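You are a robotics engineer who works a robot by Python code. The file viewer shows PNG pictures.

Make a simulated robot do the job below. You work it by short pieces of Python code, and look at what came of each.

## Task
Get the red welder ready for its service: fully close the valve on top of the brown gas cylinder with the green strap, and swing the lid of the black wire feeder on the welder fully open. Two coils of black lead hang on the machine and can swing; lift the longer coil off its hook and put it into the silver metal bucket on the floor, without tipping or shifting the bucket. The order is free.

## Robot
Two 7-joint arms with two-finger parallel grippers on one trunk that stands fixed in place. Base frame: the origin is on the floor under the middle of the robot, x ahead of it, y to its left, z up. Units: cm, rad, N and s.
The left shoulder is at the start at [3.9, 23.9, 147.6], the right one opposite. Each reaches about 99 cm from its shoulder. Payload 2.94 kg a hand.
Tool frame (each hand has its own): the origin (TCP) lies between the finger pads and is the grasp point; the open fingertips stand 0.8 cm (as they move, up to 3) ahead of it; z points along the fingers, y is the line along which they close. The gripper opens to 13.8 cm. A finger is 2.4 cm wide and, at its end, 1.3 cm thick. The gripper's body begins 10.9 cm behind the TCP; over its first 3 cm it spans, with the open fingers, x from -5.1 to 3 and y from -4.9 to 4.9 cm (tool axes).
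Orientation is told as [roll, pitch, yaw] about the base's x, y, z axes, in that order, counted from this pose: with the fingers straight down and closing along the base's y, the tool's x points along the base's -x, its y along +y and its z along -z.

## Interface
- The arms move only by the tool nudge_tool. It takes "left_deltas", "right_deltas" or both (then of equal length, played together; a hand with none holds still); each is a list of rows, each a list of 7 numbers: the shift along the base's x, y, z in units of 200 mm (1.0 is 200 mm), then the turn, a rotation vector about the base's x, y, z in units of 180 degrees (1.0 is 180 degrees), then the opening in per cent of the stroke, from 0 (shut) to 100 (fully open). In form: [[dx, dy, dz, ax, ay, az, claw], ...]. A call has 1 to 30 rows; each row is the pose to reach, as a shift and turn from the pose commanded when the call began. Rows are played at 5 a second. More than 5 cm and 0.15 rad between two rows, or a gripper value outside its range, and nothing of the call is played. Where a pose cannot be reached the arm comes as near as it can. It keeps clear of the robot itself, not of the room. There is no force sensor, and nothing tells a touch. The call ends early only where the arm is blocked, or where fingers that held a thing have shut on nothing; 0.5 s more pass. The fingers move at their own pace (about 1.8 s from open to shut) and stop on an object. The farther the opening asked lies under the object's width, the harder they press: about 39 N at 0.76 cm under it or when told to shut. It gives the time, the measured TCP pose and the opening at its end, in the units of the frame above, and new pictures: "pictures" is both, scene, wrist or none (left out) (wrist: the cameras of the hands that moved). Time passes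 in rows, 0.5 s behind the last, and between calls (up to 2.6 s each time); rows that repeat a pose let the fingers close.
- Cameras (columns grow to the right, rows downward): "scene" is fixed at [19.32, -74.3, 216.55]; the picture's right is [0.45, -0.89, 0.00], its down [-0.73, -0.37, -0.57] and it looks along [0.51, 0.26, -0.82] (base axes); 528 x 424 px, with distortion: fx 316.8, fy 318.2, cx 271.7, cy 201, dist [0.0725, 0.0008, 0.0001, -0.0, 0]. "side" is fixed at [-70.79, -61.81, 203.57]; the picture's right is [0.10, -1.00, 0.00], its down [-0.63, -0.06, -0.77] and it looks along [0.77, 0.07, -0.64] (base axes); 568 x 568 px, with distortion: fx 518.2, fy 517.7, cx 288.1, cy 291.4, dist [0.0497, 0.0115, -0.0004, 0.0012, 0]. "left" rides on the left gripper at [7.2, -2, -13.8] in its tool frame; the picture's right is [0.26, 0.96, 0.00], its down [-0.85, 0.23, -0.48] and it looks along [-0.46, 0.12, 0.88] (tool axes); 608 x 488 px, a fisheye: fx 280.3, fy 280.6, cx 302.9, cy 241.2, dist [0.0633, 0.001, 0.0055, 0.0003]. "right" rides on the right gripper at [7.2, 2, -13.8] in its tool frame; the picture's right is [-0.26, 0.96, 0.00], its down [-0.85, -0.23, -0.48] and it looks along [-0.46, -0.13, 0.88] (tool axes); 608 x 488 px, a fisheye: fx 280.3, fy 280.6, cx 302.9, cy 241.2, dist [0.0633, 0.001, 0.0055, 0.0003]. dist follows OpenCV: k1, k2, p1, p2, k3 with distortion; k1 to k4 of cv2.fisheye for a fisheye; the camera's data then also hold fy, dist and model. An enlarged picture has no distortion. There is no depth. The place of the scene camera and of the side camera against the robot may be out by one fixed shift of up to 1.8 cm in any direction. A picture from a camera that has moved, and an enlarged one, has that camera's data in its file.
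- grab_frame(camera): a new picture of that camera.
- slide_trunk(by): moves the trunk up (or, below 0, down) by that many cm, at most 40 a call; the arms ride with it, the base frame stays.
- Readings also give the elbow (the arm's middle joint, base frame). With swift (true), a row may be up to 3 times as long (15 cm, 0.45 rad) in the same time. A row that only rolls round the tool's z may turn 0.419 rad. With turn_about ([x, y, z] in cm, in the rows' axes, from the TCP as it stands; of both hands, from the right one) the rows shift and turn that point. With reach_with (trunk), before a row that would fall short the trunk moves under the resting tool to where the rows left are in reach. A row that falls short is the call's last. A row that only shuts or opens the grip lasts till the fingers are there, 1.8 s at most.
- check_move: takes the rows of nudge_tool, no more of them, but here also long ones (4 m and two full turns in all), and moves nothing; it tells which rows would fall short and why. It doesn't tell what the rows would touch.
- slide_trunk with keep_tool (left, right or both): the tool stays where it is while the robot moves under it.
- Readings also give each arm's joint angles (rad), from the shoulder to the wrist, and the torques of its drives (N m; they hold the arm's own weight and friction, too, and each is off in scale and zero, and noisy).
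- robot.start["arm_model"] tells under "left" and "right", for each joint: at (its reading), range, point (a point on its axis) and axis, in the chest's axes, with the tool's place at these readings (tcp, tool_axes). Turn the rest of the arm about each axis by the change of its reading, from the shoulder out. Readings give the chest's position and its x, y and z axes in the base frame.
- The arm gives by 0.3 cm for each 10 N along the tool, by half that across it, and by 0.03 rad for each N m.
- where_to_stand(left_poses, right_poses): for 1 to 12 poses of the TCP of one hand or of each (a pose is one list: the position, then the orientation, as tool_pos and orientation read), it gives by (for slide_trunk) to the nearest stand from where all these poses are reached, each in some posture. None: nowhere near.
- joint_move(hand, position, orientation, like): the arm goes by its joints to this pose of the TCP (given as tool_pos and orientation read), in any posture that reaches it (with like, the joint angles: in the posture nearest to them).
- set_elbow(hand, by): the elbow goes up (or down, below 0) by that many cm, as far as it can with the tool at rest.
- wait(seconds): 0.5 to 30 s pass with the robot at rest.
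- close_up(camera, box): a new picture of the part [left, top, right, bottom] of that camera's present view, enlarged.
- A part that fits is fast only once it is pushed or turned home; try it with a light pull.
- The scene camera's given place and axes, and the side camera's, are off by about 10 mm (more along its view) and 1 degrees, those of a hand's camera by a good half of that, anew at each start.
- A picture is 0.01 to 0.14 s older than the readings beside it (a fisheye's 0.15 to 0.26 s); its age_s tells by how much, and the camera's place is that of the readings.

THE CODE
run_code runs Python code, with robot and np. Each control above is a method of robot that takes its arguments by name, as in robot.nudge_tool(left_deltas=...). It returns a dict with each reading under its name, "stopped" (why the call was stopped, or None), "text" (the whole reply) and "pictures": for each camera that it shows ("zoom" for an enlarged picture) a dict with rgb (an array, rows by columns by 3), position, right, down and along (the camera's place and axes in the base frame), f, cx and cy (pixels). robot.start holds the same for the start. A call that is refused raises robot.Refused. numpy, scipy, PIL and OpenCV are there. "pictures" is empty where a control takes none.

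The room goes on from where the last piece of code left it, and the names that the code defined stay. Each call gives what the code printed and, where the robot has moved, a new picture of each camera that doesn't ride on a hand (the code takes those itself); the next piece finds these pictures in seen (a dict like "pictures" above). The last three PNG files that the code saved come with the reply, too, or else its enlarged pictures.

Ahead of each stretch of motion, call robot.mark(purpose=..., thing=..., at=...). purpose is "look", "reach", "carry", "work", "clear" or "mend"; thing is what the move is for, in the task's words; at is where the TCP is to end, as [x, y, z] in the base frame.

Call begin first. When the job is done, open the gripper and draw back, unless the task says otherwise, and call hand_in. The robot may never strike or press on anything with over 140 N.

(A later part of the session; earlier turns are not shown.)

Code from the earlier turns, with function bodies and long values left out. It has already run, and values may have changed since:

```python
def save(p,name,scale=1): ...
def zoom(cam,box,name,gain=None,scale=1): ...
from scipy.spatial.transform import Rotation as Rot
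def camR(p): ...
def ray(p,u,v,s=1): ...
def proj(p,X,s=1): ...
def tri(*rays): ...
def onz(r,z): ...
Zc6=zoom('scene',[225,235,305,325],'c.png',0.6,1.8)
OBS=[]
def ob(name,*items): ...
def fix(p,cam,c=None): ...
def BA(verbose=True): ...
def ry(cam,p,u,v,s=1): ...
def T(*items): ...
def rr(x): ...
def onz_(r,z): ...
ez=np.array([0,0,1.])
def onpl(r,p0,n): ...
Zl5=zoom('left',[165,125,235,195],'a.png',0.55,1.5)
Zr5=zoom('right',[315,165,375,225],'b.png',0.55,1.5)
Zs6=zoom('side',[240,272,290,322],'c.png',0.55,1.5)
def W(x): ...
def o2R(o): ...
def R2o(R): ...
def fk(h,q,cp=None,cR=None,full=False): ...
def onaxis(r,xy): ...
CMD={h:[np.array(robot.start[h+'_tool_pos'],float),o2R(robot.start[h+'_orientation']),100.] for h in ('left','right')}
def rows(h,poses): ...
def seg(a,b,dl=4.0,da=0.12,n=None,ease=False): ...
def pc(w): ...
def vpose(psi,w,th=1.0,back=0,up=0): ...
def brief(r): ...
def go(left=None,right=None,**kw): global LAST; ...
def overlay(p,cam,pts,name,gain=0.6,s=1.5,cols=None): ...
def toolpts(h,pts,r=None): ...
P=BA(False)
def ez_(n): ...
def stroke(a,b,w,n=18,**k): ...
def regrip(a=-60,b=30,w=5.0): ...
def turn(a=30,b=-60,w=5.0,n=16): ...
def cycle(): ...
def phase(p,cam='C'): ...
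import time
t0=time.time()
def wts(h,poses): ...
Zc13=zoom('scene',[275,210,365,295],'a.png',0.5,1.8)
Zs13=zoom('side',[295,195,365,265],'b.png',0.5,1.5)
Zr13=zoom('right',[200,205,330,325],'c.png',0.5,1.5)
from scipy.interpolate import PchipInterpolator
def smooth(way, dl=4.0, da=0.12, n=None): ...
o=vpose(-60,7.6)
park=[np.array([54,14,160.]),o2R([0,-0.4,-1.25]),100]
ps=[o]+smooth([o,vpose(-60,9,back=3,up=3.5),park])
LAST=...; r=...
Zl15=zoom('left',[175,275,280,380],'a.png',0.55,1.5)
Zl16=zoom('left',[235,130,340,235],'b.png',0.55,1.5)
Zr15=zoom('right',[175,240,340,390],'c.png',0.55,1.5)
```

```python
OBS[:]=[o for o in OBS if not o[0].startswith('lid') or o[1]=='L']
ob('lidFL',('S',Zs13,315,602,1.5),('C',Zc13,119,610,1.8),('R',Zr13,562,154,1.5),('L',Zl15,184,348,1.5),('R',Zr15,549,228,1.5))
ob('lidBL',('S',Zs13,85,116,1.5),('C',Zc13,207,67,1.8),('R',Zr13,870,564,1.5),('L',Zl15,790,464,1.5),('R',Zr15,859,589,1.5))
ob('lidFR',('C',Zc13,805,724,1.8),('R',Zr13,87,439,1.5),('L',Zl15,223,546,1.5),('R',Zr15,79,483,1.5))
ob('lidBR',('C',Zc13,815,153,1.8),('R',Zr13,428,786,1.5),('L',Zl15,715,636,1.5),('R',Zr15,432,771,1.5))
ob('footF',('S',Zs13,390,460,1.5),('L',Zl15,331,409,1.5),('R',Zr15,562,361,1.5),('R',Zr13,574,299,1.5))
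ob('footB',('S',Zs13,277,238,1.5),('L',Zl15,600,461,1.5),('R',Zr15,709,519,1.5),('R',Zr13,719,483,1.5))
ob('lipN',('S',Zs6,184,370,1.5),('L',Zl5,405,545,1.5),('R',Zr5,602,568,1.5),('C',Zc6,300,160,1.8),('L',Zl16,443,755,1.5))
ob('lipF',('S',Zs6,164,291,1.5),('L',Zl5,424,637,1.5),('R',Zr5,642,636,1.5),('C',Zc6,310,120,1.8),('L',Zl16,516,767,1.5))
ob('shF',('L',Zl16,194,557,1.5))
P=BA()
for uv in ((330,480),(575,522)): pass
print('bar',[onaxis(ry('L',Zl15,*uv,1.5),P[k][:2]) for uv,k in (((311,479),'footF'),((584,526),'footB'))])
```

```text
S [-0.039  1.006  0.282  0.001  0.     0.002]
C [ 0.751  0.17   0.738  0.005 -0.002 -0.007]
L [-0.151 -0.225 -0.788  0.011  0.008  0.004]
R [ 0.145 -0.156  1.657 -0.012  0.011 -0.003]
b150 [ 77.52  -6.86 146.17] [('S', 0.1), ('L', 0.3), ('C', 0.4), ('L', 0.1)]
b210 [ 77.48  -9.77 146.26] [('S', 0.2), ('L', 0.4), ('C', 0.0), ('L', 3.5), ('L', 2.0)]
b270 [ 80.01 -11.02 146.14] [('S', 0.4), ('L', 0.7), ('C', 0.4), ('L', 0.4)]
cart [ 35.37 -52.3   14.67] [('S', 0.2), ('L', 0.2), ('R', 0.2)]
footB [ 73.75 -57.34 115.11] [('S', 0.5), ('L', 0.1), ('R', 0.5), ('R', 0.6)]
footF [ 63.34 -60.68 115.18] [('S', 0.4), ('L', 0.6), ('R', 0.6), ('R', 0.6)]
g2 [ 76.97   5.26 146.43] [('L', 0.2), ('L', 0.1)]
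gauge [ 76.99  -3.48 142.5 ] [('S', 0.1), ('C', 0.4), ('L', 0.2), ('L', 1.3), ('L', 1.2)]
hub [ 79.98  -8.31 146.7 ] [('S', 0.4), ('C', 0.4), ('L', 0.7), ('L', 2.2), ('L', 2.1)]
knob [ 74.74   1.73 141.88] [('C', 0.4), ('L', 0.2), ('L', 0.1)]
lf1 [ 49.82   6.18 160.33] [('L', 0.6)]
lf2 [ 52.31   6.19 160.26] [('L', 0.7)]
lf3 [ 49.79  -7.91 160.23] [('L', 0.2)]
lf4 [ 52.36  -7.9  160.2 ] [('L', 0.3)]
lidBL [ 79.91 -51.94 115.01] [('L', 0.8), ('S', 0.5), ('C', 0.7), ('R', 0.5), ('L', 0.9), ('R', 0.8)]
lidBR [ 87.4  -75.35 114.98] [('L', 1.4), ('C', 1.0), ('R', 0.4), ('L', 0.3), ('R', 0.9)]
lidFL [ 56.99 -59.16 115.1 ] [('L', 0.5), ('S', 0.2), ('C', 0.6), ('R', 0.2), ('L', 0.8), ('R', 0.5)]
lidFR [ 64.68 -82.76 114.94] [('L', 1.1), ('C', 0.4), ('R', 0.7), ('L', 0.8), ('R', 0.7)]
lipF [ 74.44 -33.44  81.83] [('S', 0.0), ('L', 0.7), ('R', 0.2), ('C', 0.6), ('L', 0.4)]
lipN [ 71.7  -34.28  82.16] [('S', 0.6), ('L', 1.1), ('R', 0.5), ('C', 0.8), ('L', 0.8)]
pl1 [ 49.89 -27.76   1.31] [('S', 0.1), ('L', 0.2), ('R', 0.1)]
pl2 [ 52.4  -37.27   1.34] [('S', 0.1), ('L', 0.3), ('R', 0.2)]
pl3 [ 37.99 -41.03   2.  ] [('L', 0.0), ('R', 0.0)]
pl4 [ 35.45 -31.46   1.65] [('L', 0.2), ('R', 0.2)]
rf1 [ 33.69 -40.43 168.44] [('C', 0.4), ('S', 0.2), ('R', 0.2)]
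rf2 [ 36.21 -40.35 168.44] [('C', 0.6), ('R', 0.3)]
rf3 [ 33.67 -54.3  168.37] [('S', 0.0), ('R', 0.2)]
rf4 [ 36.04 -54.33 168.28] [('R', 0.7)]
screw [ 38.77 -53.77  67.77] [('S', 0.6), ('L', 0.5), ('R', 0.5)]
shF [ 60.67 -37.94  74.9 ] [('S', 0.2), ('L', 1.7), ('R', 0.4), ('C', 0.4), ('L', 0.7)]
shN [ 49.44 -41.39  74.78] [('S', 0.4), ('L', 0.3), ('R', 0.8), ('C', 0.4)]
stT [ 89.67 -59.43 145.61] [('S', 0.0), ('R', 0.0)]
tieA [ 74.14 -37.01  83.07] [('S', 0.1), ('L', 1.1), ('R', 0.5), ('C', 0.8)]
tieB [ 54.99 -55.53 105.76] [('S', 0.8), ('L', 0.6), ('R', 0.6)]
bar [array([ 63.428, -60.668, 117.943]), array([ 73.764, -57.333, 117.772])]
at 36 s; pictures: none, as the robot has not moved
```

```python
yawW=np.radians(17.7); ex=np.array([np.cos(yawW),np.sin(yawW),0]); ey=np.array([-np.sin(yawW),np.cos(yawW),0]); RW=np.array([ex,ey,ez]).T
HO=np.array([64.62,-82.75,115.05])
for k in ('lidFL','lidBL','lidFR','lidBR','footF','footB','tieB'): print(k,(P[k]-HO)@RW)
HN=-0.3
def tipz(w): return 0.8+np.sqrt(6.55**2-((w-4.1)/2)**2)-4.4
def lidpt(al,u,v,n):
    a=np.radians(al); n=n-HN
    return HO+u*ex+(v*np.cos(a)-n*np.sin(a))*ey+(v*np.sin(a)+n*np.cos(a)+HN)*ez
def Rtilt(tau,yaw=0):
    t=np.radians(tau); z=-np.cos(t)*ey-np.sin(t)*ez; x=-ex
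    return Rot.from_euler('z',yaw,degrees=True).as_matrix()@np.array([x,np.cross(z,x),z]).T
U=11.0; BV,BN=21.4,2.82; OFF=np.zeros(3)
def hook(al,tau,s,w=13.8,d=2.05):
    R=Rtilt(tau); tip=lidpt(al,U,BV,BN)+R[:,1]*d+R[:,2]*s
    return [tip-R@np.array([0,-w/2,tipz(w)])+OFF,R,pc(w)]
def push(al,tau,v,w,yaw=0):
    R=Rtilt(tau,yaw); tip=lidpt(al,U,v,-0.5)
    return [tip-R@np.array([0,w/2,tipz(w)])+OFF,R,pc(w)]
pre=hook(0,24,-4.0)
mid=[pre[0]+np.array([-7,7,11.]),Rtilt(35,-3),100]
app=smooth([CMD['right'],mid,pre])
plan=[hook(0,24,1.4),hook(15,31,1.4),hook(30,38,1.4),hook(38,42,1.4,1.5),hook(38,42,-1,1.5),push(60,25,22,4),push(90,0,21,4),push(100,-3,21,4,5),push(112,-5,21,4,12)]
for p in plan: print(p[0])
print(robot.check_move(right_deltas=rows('right',app+plan))['text'])
```

```text
lidFL [-0.094 24.79   0.048]
lidBL [23.93  24.706 -0.044]
lidFR [ 0.055 -0.025 -0.108]
lidBR [23.952  0.128 -0.073]
footF [ 5.486 21.411  0.127]
footB [16.424 21.433  0.055]
tieB [-0.897 28.854 -9.287]
rows 15 max step 3.95 0.123
[ 67.652 -56.071 109.451]
[ 67.814 -56.579 115.323]
[ 68.407 -58.436 120.731]
[ 69.666 -62.38  129.253]
[ 69.124 -60.681 130.859]
[ 71.146 -67.02  136.762]
[ 74.142 -76.405 137.75 ]
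[ 74.971 -79.878 137.309]
[ 75.892 -84.019 136.031]
every row is in reach
at 36 s; pictures: scene, side
```

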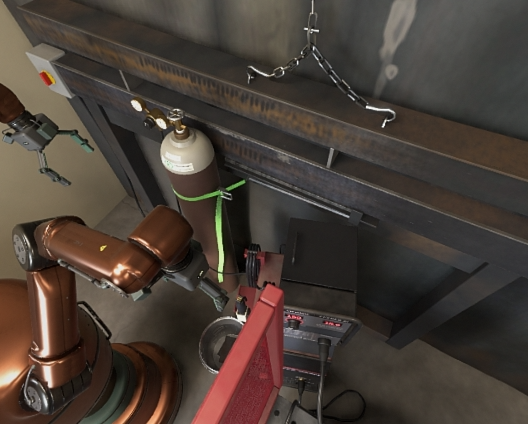

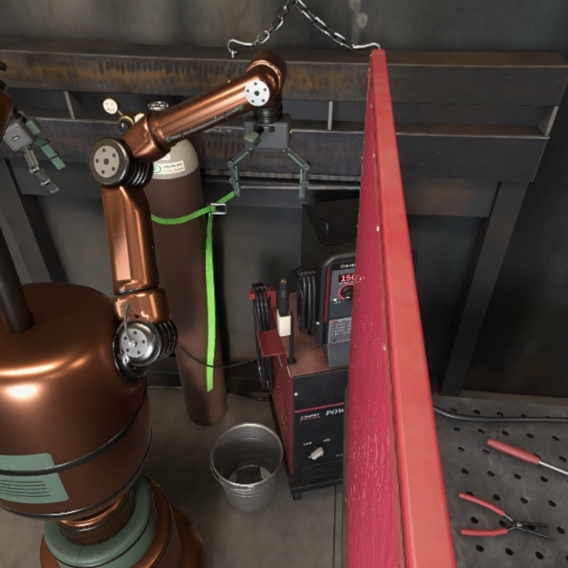

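```python
robot.mark(purpose='reach',thing='lid of the black wire feeder',at=hook(0,24,1.4)[0].round(1).tolist())
r=go(right=app)
R3=robot.grab_frame(camera='right')['pictures']['right']
def lidmarks(al): return [lidpt(al,u,v,n) for u,v,n in [(0,24.75,0),(24,24.75,0),(0,0,0),(24,0,0),(5.5,BV,0),(16.4,BV,0),(7,BV,BN),(11,BV,BN),(15,BV,BN)]]
def tipmarks(h='right'):
    w=LAST[h+'_grip_width']; return list(toolpts(h,[[x,y*w/2,tipz(w)] for x in (-1.2,1.2) for y in (-1,1)]))
cols=['red']*9+['cyan']*4
overlay(R3,'R',lidmarks(0)+tipmarks(),'a.png',cols=cols)
Z=zoom('side',[265,195,350,280],'b.png');overlay(Z,'S',lidmarks(0)+tipmarks(),'b.png',cols=cols);Zs17=Z
Z=zoom('scene',[250,215,335,283],'c.png');overlay(Z,'C',lidmarks(0)+tipmarks(),'c.png',s=1.8,cols=cols);Zc17=Z
```

```text
t 39.3 stopped None chest [2.8, 0.03, 119.23]
left [54.04, 14.21, 135.1] [-0.007, -0.4, -1.247] w 13.66 elbow [34.95, 45.22, 134.93] 
   q [1.787, 1.077, -0.635, 1.681, 2.073, -1.883, 0.04] tau [21.85, 5.25, 8.33, -1.92, -0.96, 0.69, -0.06]
   err [0.04 0.21 0.1 ] [-0.002  0.006  0.   ]
right [66.25, -51.26, 111.51] [-1.153, 0.002, 0.307] w 13.78 elbow [36.51, -1.95, 128.51] 
   q [2.089, -0.291, 2.15, 1.888, 1.075, 0.309, 1.958] tau [25.65, 9.8, -12.26, -1.84, 1.05, -1.33, -0.15]
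   err [ 0.1   0.11 -0.14] [-0.002  0.002 -0.002]
b.png (568, 568, 3) {'position': array([-70.79, -61.81, 203.57]), 'right': array([ 0.097, -0.995,  0.   ]), 'down': array([-0.635, -0.062, -0.77 ]), 'along': array([ 0.767,  0.075, -0.638]), 'f': 3464.0, 'cx': 154.4, 'cy': 643.9, 'age_s': 0.107}
c.png (425, 528, 3) {'position': array([ 19.32, -74.3 , 216.55]), 'right': array([ 0.454, -0.891,  0.   ]), 'down': array([-0.73 , -0.372, -0.573]), 'along': array([ 0.511,  0.26 , -0.819]), 'f': 1972.8, 'cx': 135.1, 'cy': -83.9, 'age_s': 0.116}
at 39 s; pictures: scene, side, a.png, b.png, c.png
```

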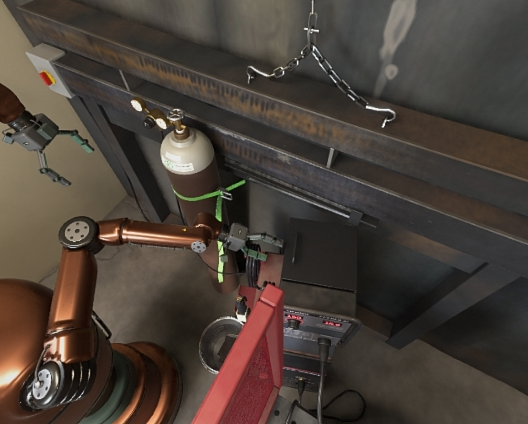

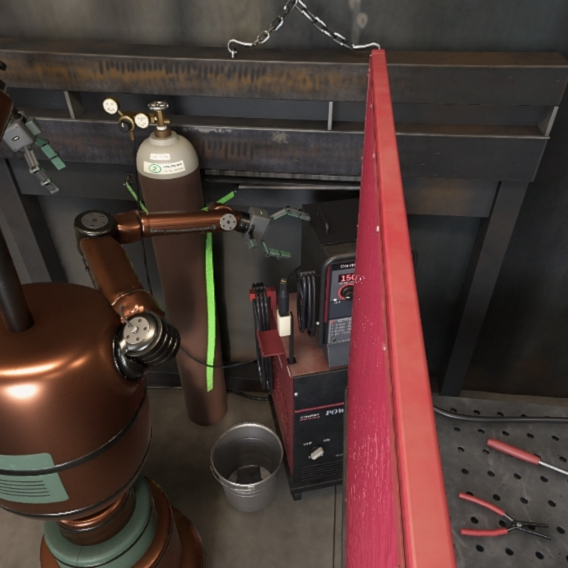

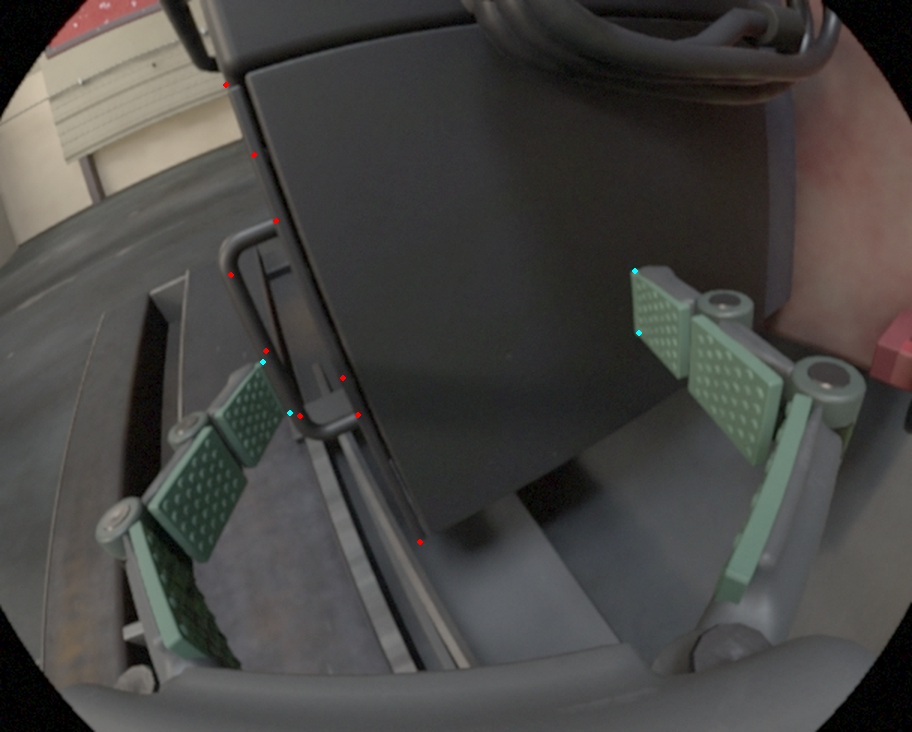

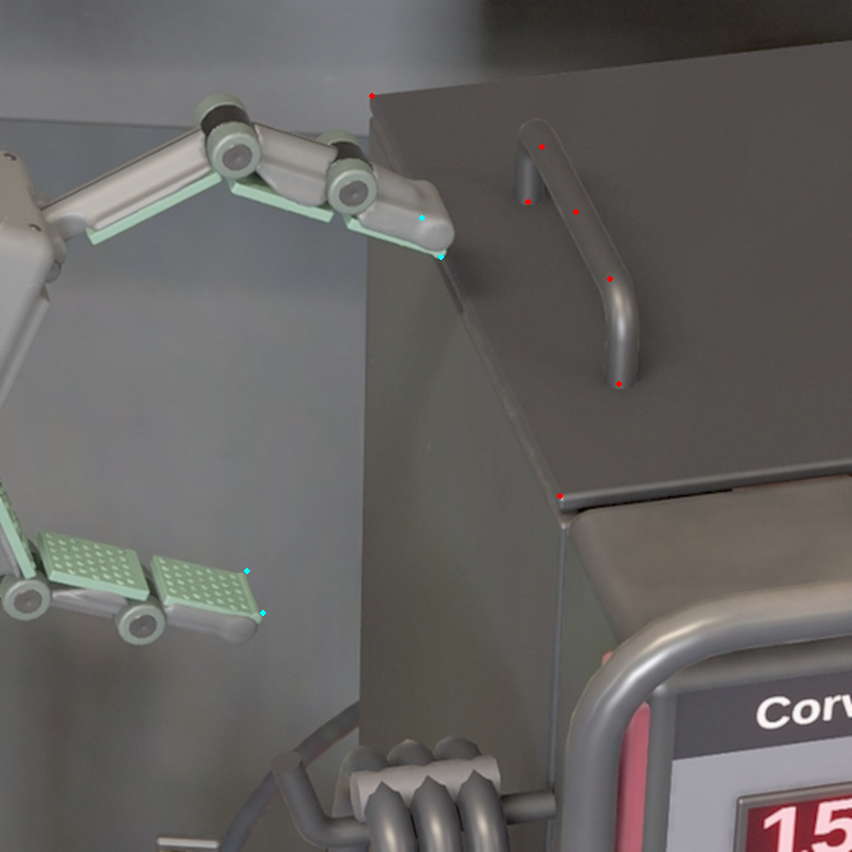

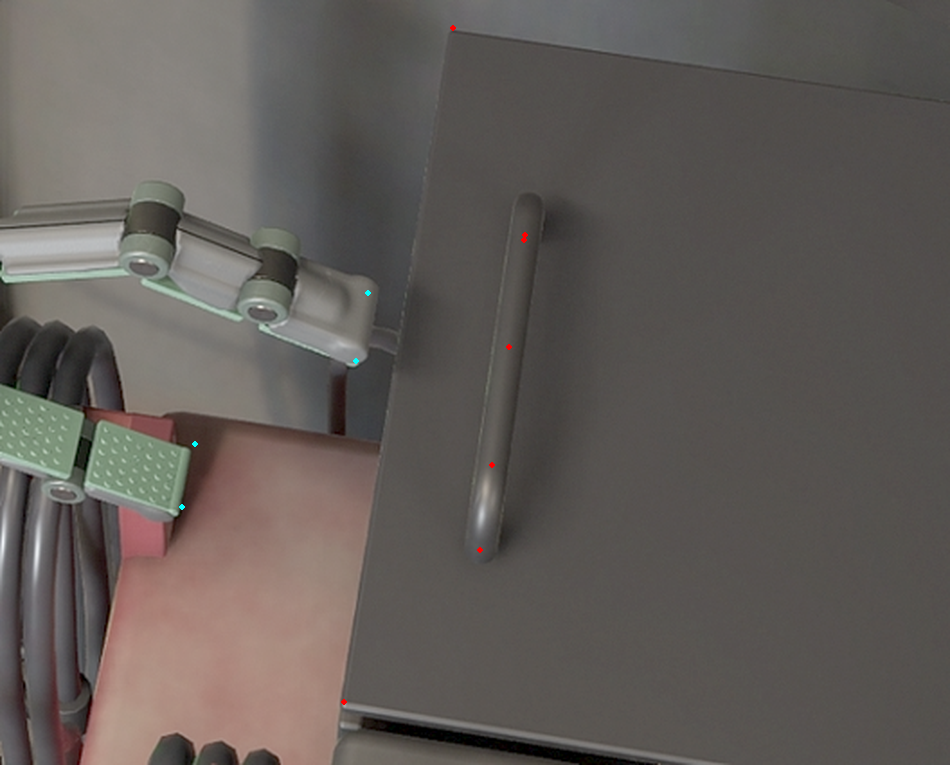

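```python
ps=seg(CMD['right'],hook(0,24,1.4),n=5,ease=True)
r=go(right=ps)
def lidlook(al,sb=[270,170,365,265],cb=[255,195,365,283]):
    global R3,Zs17,Zc17
    R3=robot.grab_frame(camera='right')['pictures']['right']
    overlay(R3,'R',lidmarks(al)+tipmarks(),'a.png',cols=cols)
    Zs17=robot.close_up(camera='side',box=sb)['pictures']['zoom'];overlay(Zs17,'S',lidmarks(al)+tipmarks(),'b.png',cols=cols)
    Zc17=robot.close_up(camera='scene',box=cb)['pictures']['zoom'];overlay(Zc17,'C',lidmarks(al)+tipmarks(),'c.png',s=1.8,cols=cols)
lidlook(0)
```

```text
t 40.9 stopped None chest [2.8, 0.03, 119.23]
left [54.04, 14.21, 135.09] [-0.007, -0.4, -1.247] w 13.66 elbow [34.95, 45.22, 134.93] 
   q [1.787, 1.077, -0.635, 1.681, 2.073, -1.883, 0.04] tau [22.43, 5.11, 8.06, -2.54, -0.96, 0.64, -0.07]
   err [0.04 0.21 0.09] [-0.002  0.006  0.   ]
right [67.71, -56.03, 109.46] [-1.153, 0.002, 0.307] w 13.78 elbow [39.05, -5.98, 128.64] 
   q [2.037, -0.162, 2.192, 1.812, 1.115, 0.218, 1.899] tau [26.51, 9.16, -12.59, -1.85, 1.05, -1.41, -0.16]
   err [0.06 0.04 0.01] [-0.002  0.002 -0.002]
at 41 s; pictures: scene, side, a.png, b.png, c.png
```

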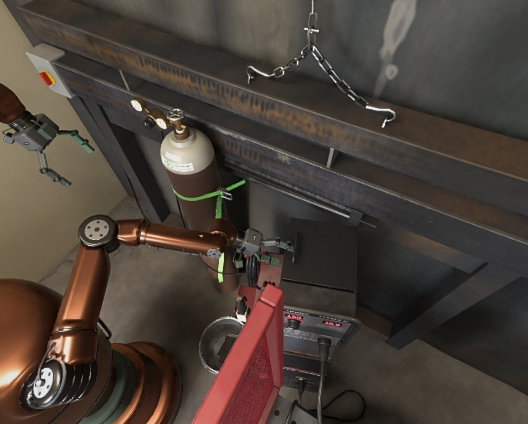

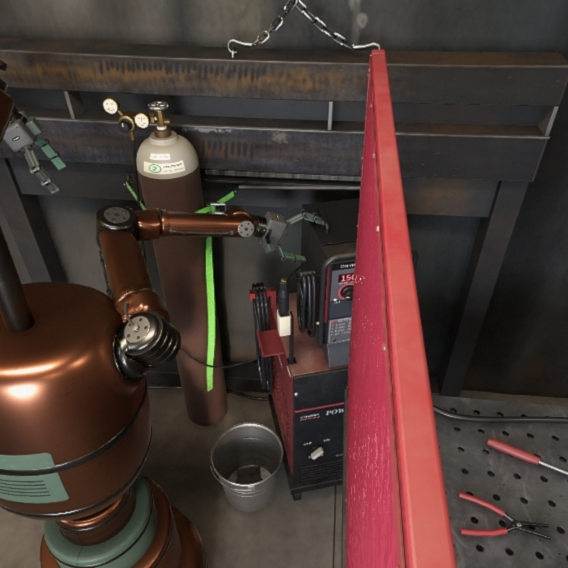

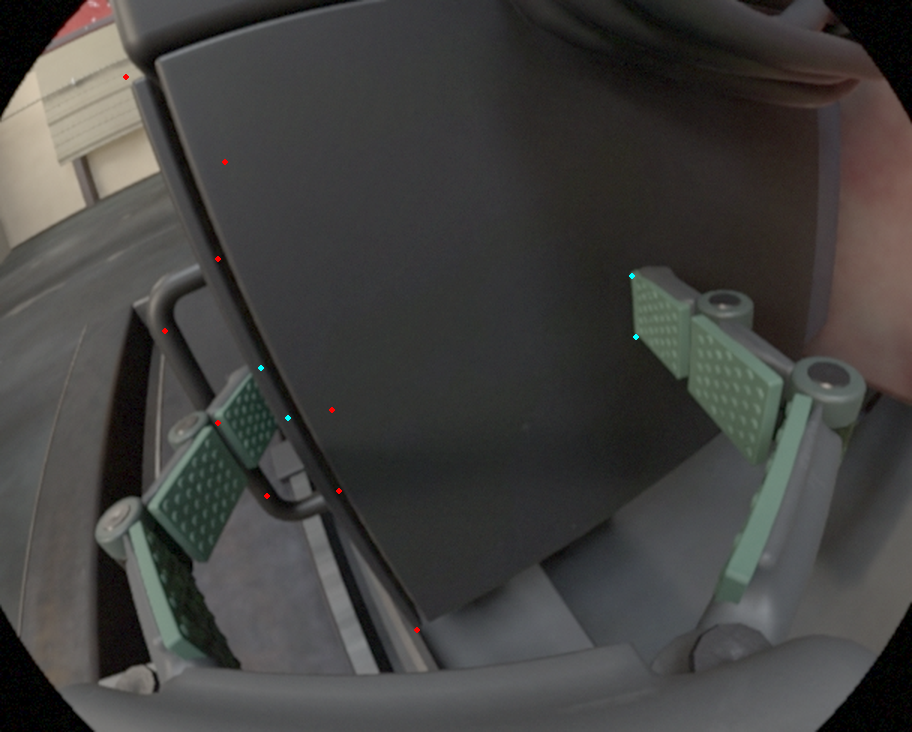

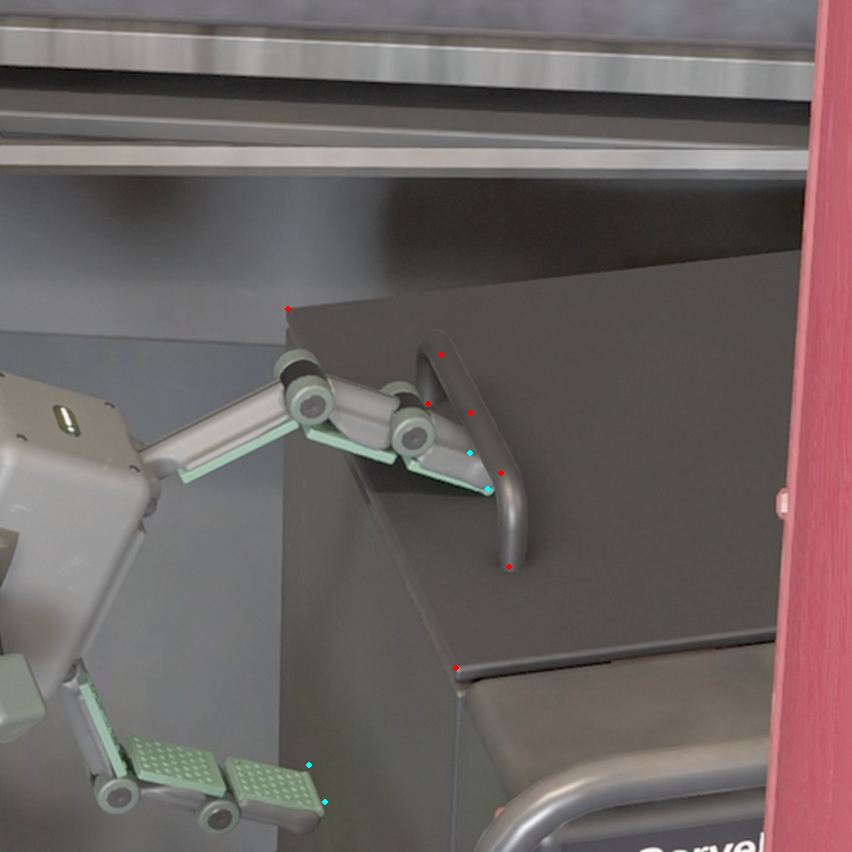

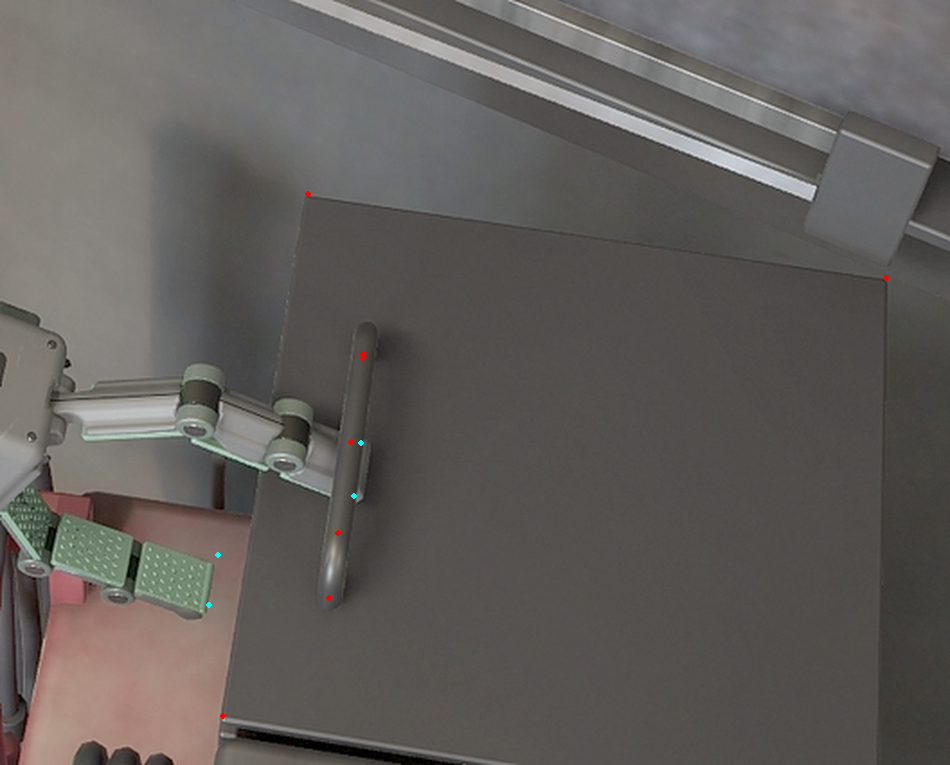

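```python
ps=[hook(30*t,24+14*t,1.4+0.25*min(1,2*t)) for t in ez_(10)]
robot.mark(purpose='work',thing='lid of the black wire feeder',at=ps[-1][0].round(1).tolist())
r=go(right=ps)
lidlook(30)
```

```text
t 43.4 stopped None chest [2.94, 0.02, 119.08]
left [54.04, 14.21, 135.08] [-0.007, -0.4, -1.247] w 13.66 elbow [35.02, 45.17, 134.62] 
   q [1.792, 1.075, -0.635, 1.677, 2.075, -1.887, 0.04] tau [22.51, 4.93, 8.27, -2.24, -0.92, 0.63, -0.09]
   err [0.04 0.21 0.08] [-0.002  0.006  0.   ]
right [68.61, -58.64, 120.47] [-0.906, 0.002, 0.309] w 13.78 elbow [39.02, -12.21, 137.27] 
   q [2.19, 0.065, 2.054, 1.578, 0.965, 0.648, 1.801] tau [26.53, 6.53, -11.43, -4.21, 1.16, -1.32, -0.19]
   err [ 0.14 -0.02 -0.11] [0.001 0.002 0.   ]
at 43 s; pictures: scene, side, a.png, b.png, c.png
```

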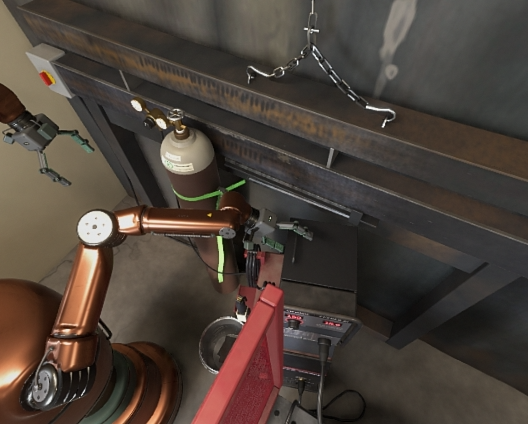

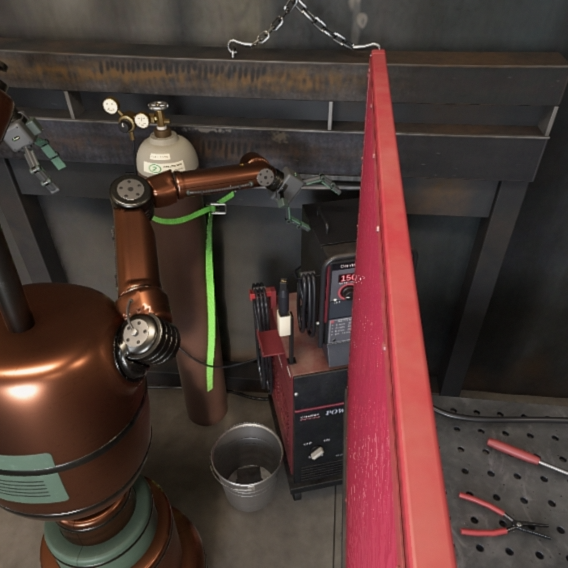

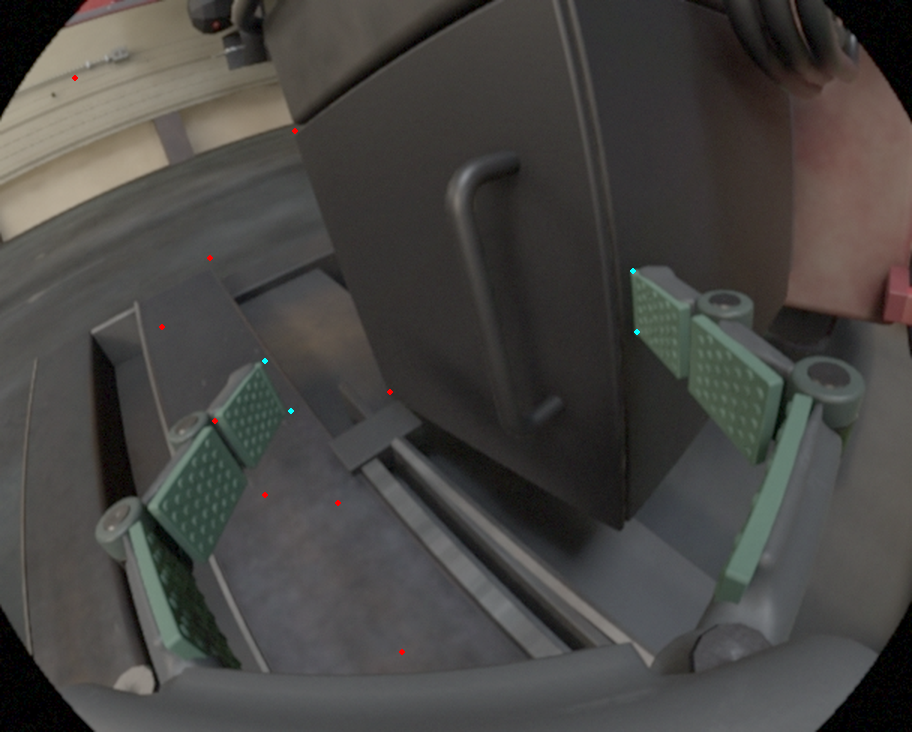

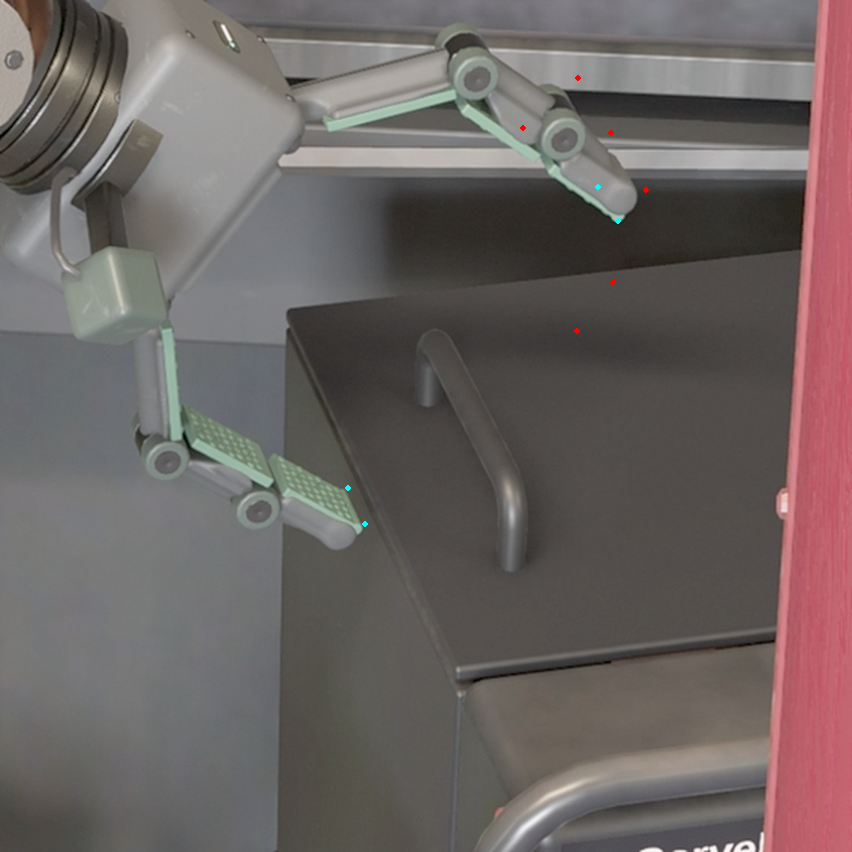

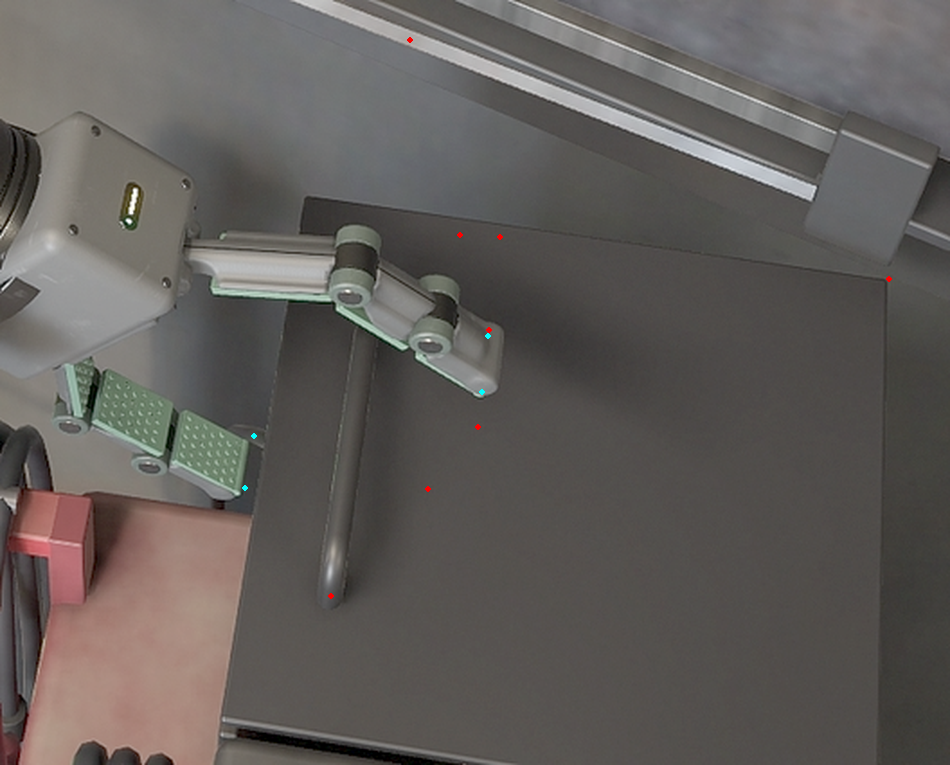

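```python
def sect(p):
    w=p[2]*0.138
    up=(p[0]+p[1]@[0,-w/2,tipz(w)]-HO)@RW; lo=(p[0]+p[1]@[0,w/2,tipz(w)]-HO)@RW
    return up.round(2),lo.round(2)
w1=hook(0,25,-4.0); w1[0]=w1[0]+[0,0,1.8]
w2=hook(0,21.5,-2.5)
ps=smooth([CMD['right'],w1,w2],n=7)+seg(w2,hook(0,21.5,2.0),n=4,ease=True)
for p in ps: print(*sect(p))
assert min(sect(p)[1][1] for p in ps)>25.2
robot.mark(purpose='mend',thing='lid of the black wire feeder',at=ps[-1][0].round(1).tolist())
r=go(right=ps)
tau0=np.mean([r['right_joint torques']],0)
if not r['stopped']:
    ps=[hook(5*t,21.5+2*t,2.0) for t in ez_(4)]
    robot.mark(purpose='work',thing='lid of the black wire feeder',at=ps[-1][0].round(1).tolist())
    r=go(right=ps)
lidlook(5,sb=[285,195,345,255],cb=[262,215,332,271])
```

```text
rows 7 max step 2.7 0.053
[11.   19.03  9.92] [11.  27.2 -1.2]
[11.   21.69  8.94] [11.   29.34 -2.55]
[11.   23.95  7.58] [11.   30.98 -4.3 ]
[11.   25.35  5.98] [11.   31.74 -6.25]
[11.   25.9   4.36] [11.   31.7  -8.17]
[11.   25.31  2.85] [11.   30.65 -9.87]
[11.   24.48  1.83] [ 11.    29.54 -11.01]
[11.   23.67  1.51] [ 11.    28.72 -11.33]
[11.   22.38  1.  ] [ 11.    27.44 -11.84]
[11.  21.1  0.5] [ 11.    26.16 -12.34]
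[11.   20.29  0.18] [ 11.    25.35 -12.66]
t 46.3 stopped None chest [2.91, 0.16, 119.15]
left [53.85, 14.27, 135.0] [-0.007, -0.4, -1.247] w 13.66 elbow [34.87, 45.35, 134.85] 
   q [1.787, 1.075, -0.635, 1.681, 2.073, -1.883, 0.04] tau [22.4, 5.26, 8.24, -2.24, -0.94, 0.68, -0.06]
   err [-0.15  0.27  0.  ] [-0.002  0.006  0.   ]
right [67.97, -56.82, 109.14] [-1.199, 0.001, 0.309] w 13.78 elbow [39.72, -6.24, 127.24] 
   q [1.997, -0.169, 2.166, 1.799, 1.112, 0.187, 1.932] tau [27.16, 9.68, -13.01, -0.89, 1.05, -1.55, -0.1]
   err [0.04 0.14 0.04] [-0.004 -0.     0.   ]
t 47.5 stopped None chest [2.89, 0.02, 119.07]
left [53.84, 14.26, 135.02] [-0.007, -0.4, -1.247] w 13.66 elbow [35.12, 45.16, 134.77] 
   q [1.791, 1.075, -0.635, 1.679, 2.073, -1.885, 0.04] tau [22.05, 5.09, 8.25, -2.22, -0.98, 0.73, -0.07]
   err [-0.16  0.26  0.02] [-0.002  0.006  0.   ]
right [67.98, -56.64, 110.98] [-1.162, -0.001, 0.309] w 13.78 elbow [39.42, -6.84, 129.4] 
   q [2.056, -0.138, 2.18, 1.792, 1.066, 0.223, 1.918] tau [27.72, 9.15, -13.73, -2.53, 1.03, -1.71, -0.14]
   err [ 0.03  0.36 -0.06] [-0.001 -0.001  0.   ]
at 47 s; pictures: scene, side, a.png, b.png, c.png
```

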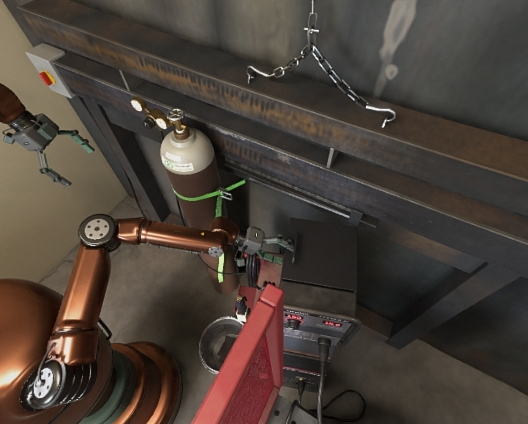

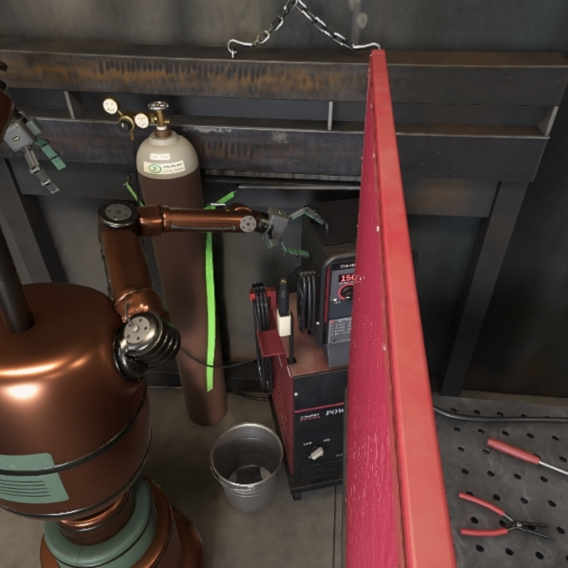

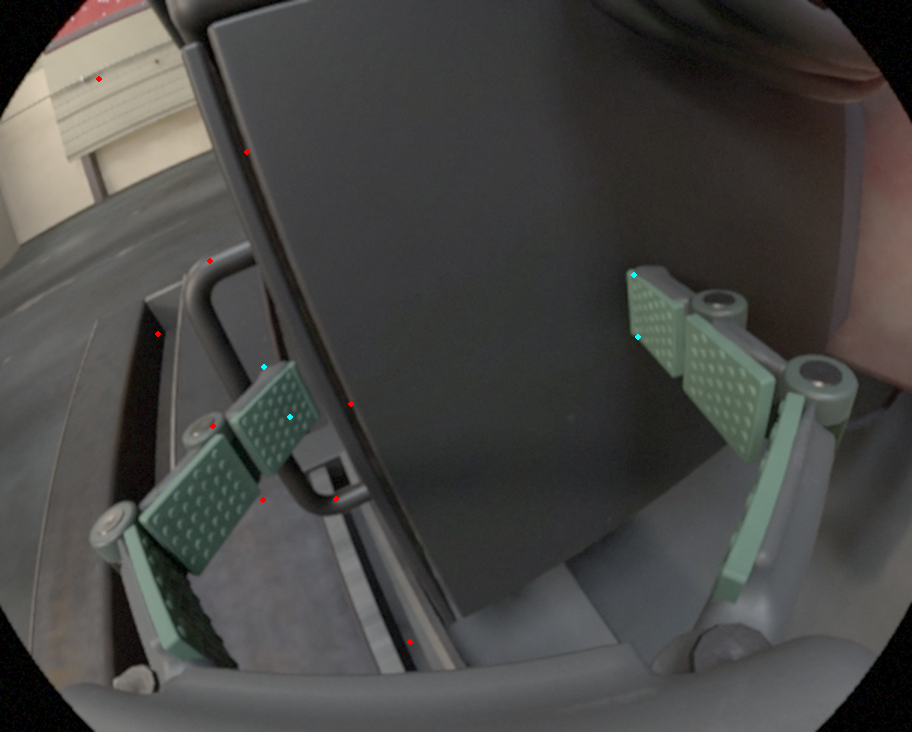

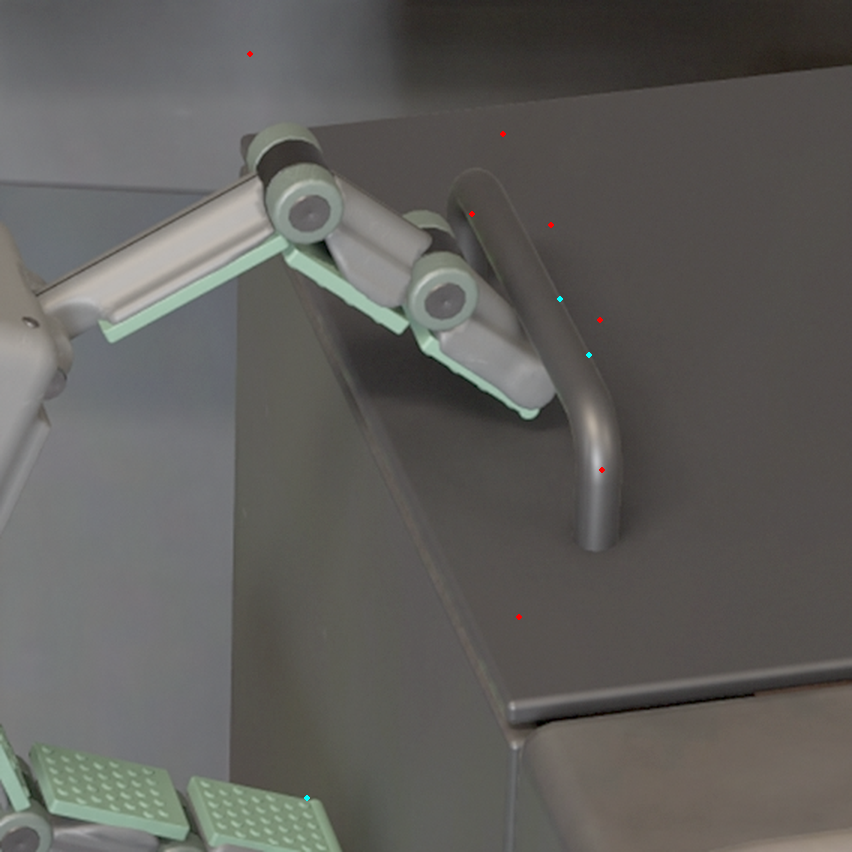

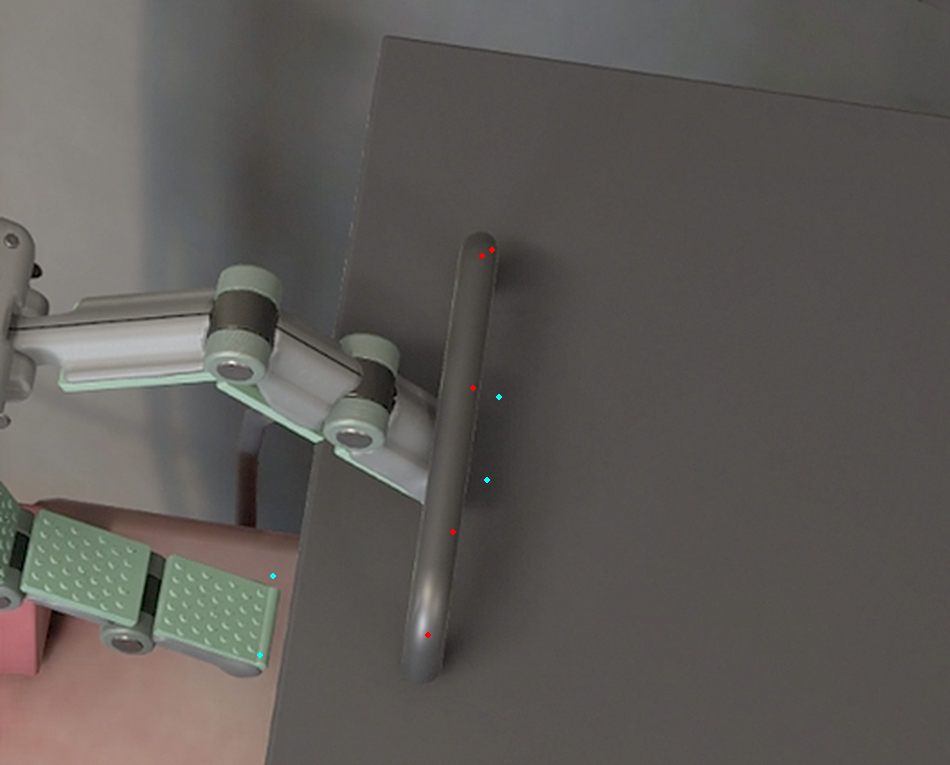

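```python
Zr18=zoom('right',[130,160,290,320],'a.png',0.5,1.5)
Zr19=zoom('right',[390,150,490,250],'b.png',0.5,1.5)
Zl18=zoom('left',[185,305,275,355],'c.png',0.5,1.5)
```

```text
a.png (608, 608, 3) {'position': array([ 56.97, -46.01, 114.69]), 'right': array([ 0.135,  0.445, -0.885]), 'down': array([0.704, 0.586, 0.402]), 'along': array([ 0.697, -0.678, -0.234]), 'f': 920.7, 'cx': 650.2, 'cy': 308.8, 'age_s': 0.189}
b.png (608, 608, 3) {'position': array([ 56.97, -46.01, 114.69]), 'right': array([ 0.135,  0.445, -0.885]), 'down': array([0.704, 0.586, 0.402]), 'along': array([ 0.697, -0.678, -0.234]), 'f': 1303.5, 'cx': -416.0, 'cy': 529.8, 'age_s': 0.189}
c.png (608, 608, 3) {'position': array([ 48.02,  24.91, 144.97]), 'right': array([ 0.839,  0.534, -0.107]), 'down': array([ 0.412, -0.492,  0.767]), 'along': array([ 0.357, -0.687, -0.633]), 'f': 1678.0, 'cx': 778.0, 'cy': -265.2, 'age_s': 0.238}
at 47 s; pictures: a.png, b.png, c.png
```

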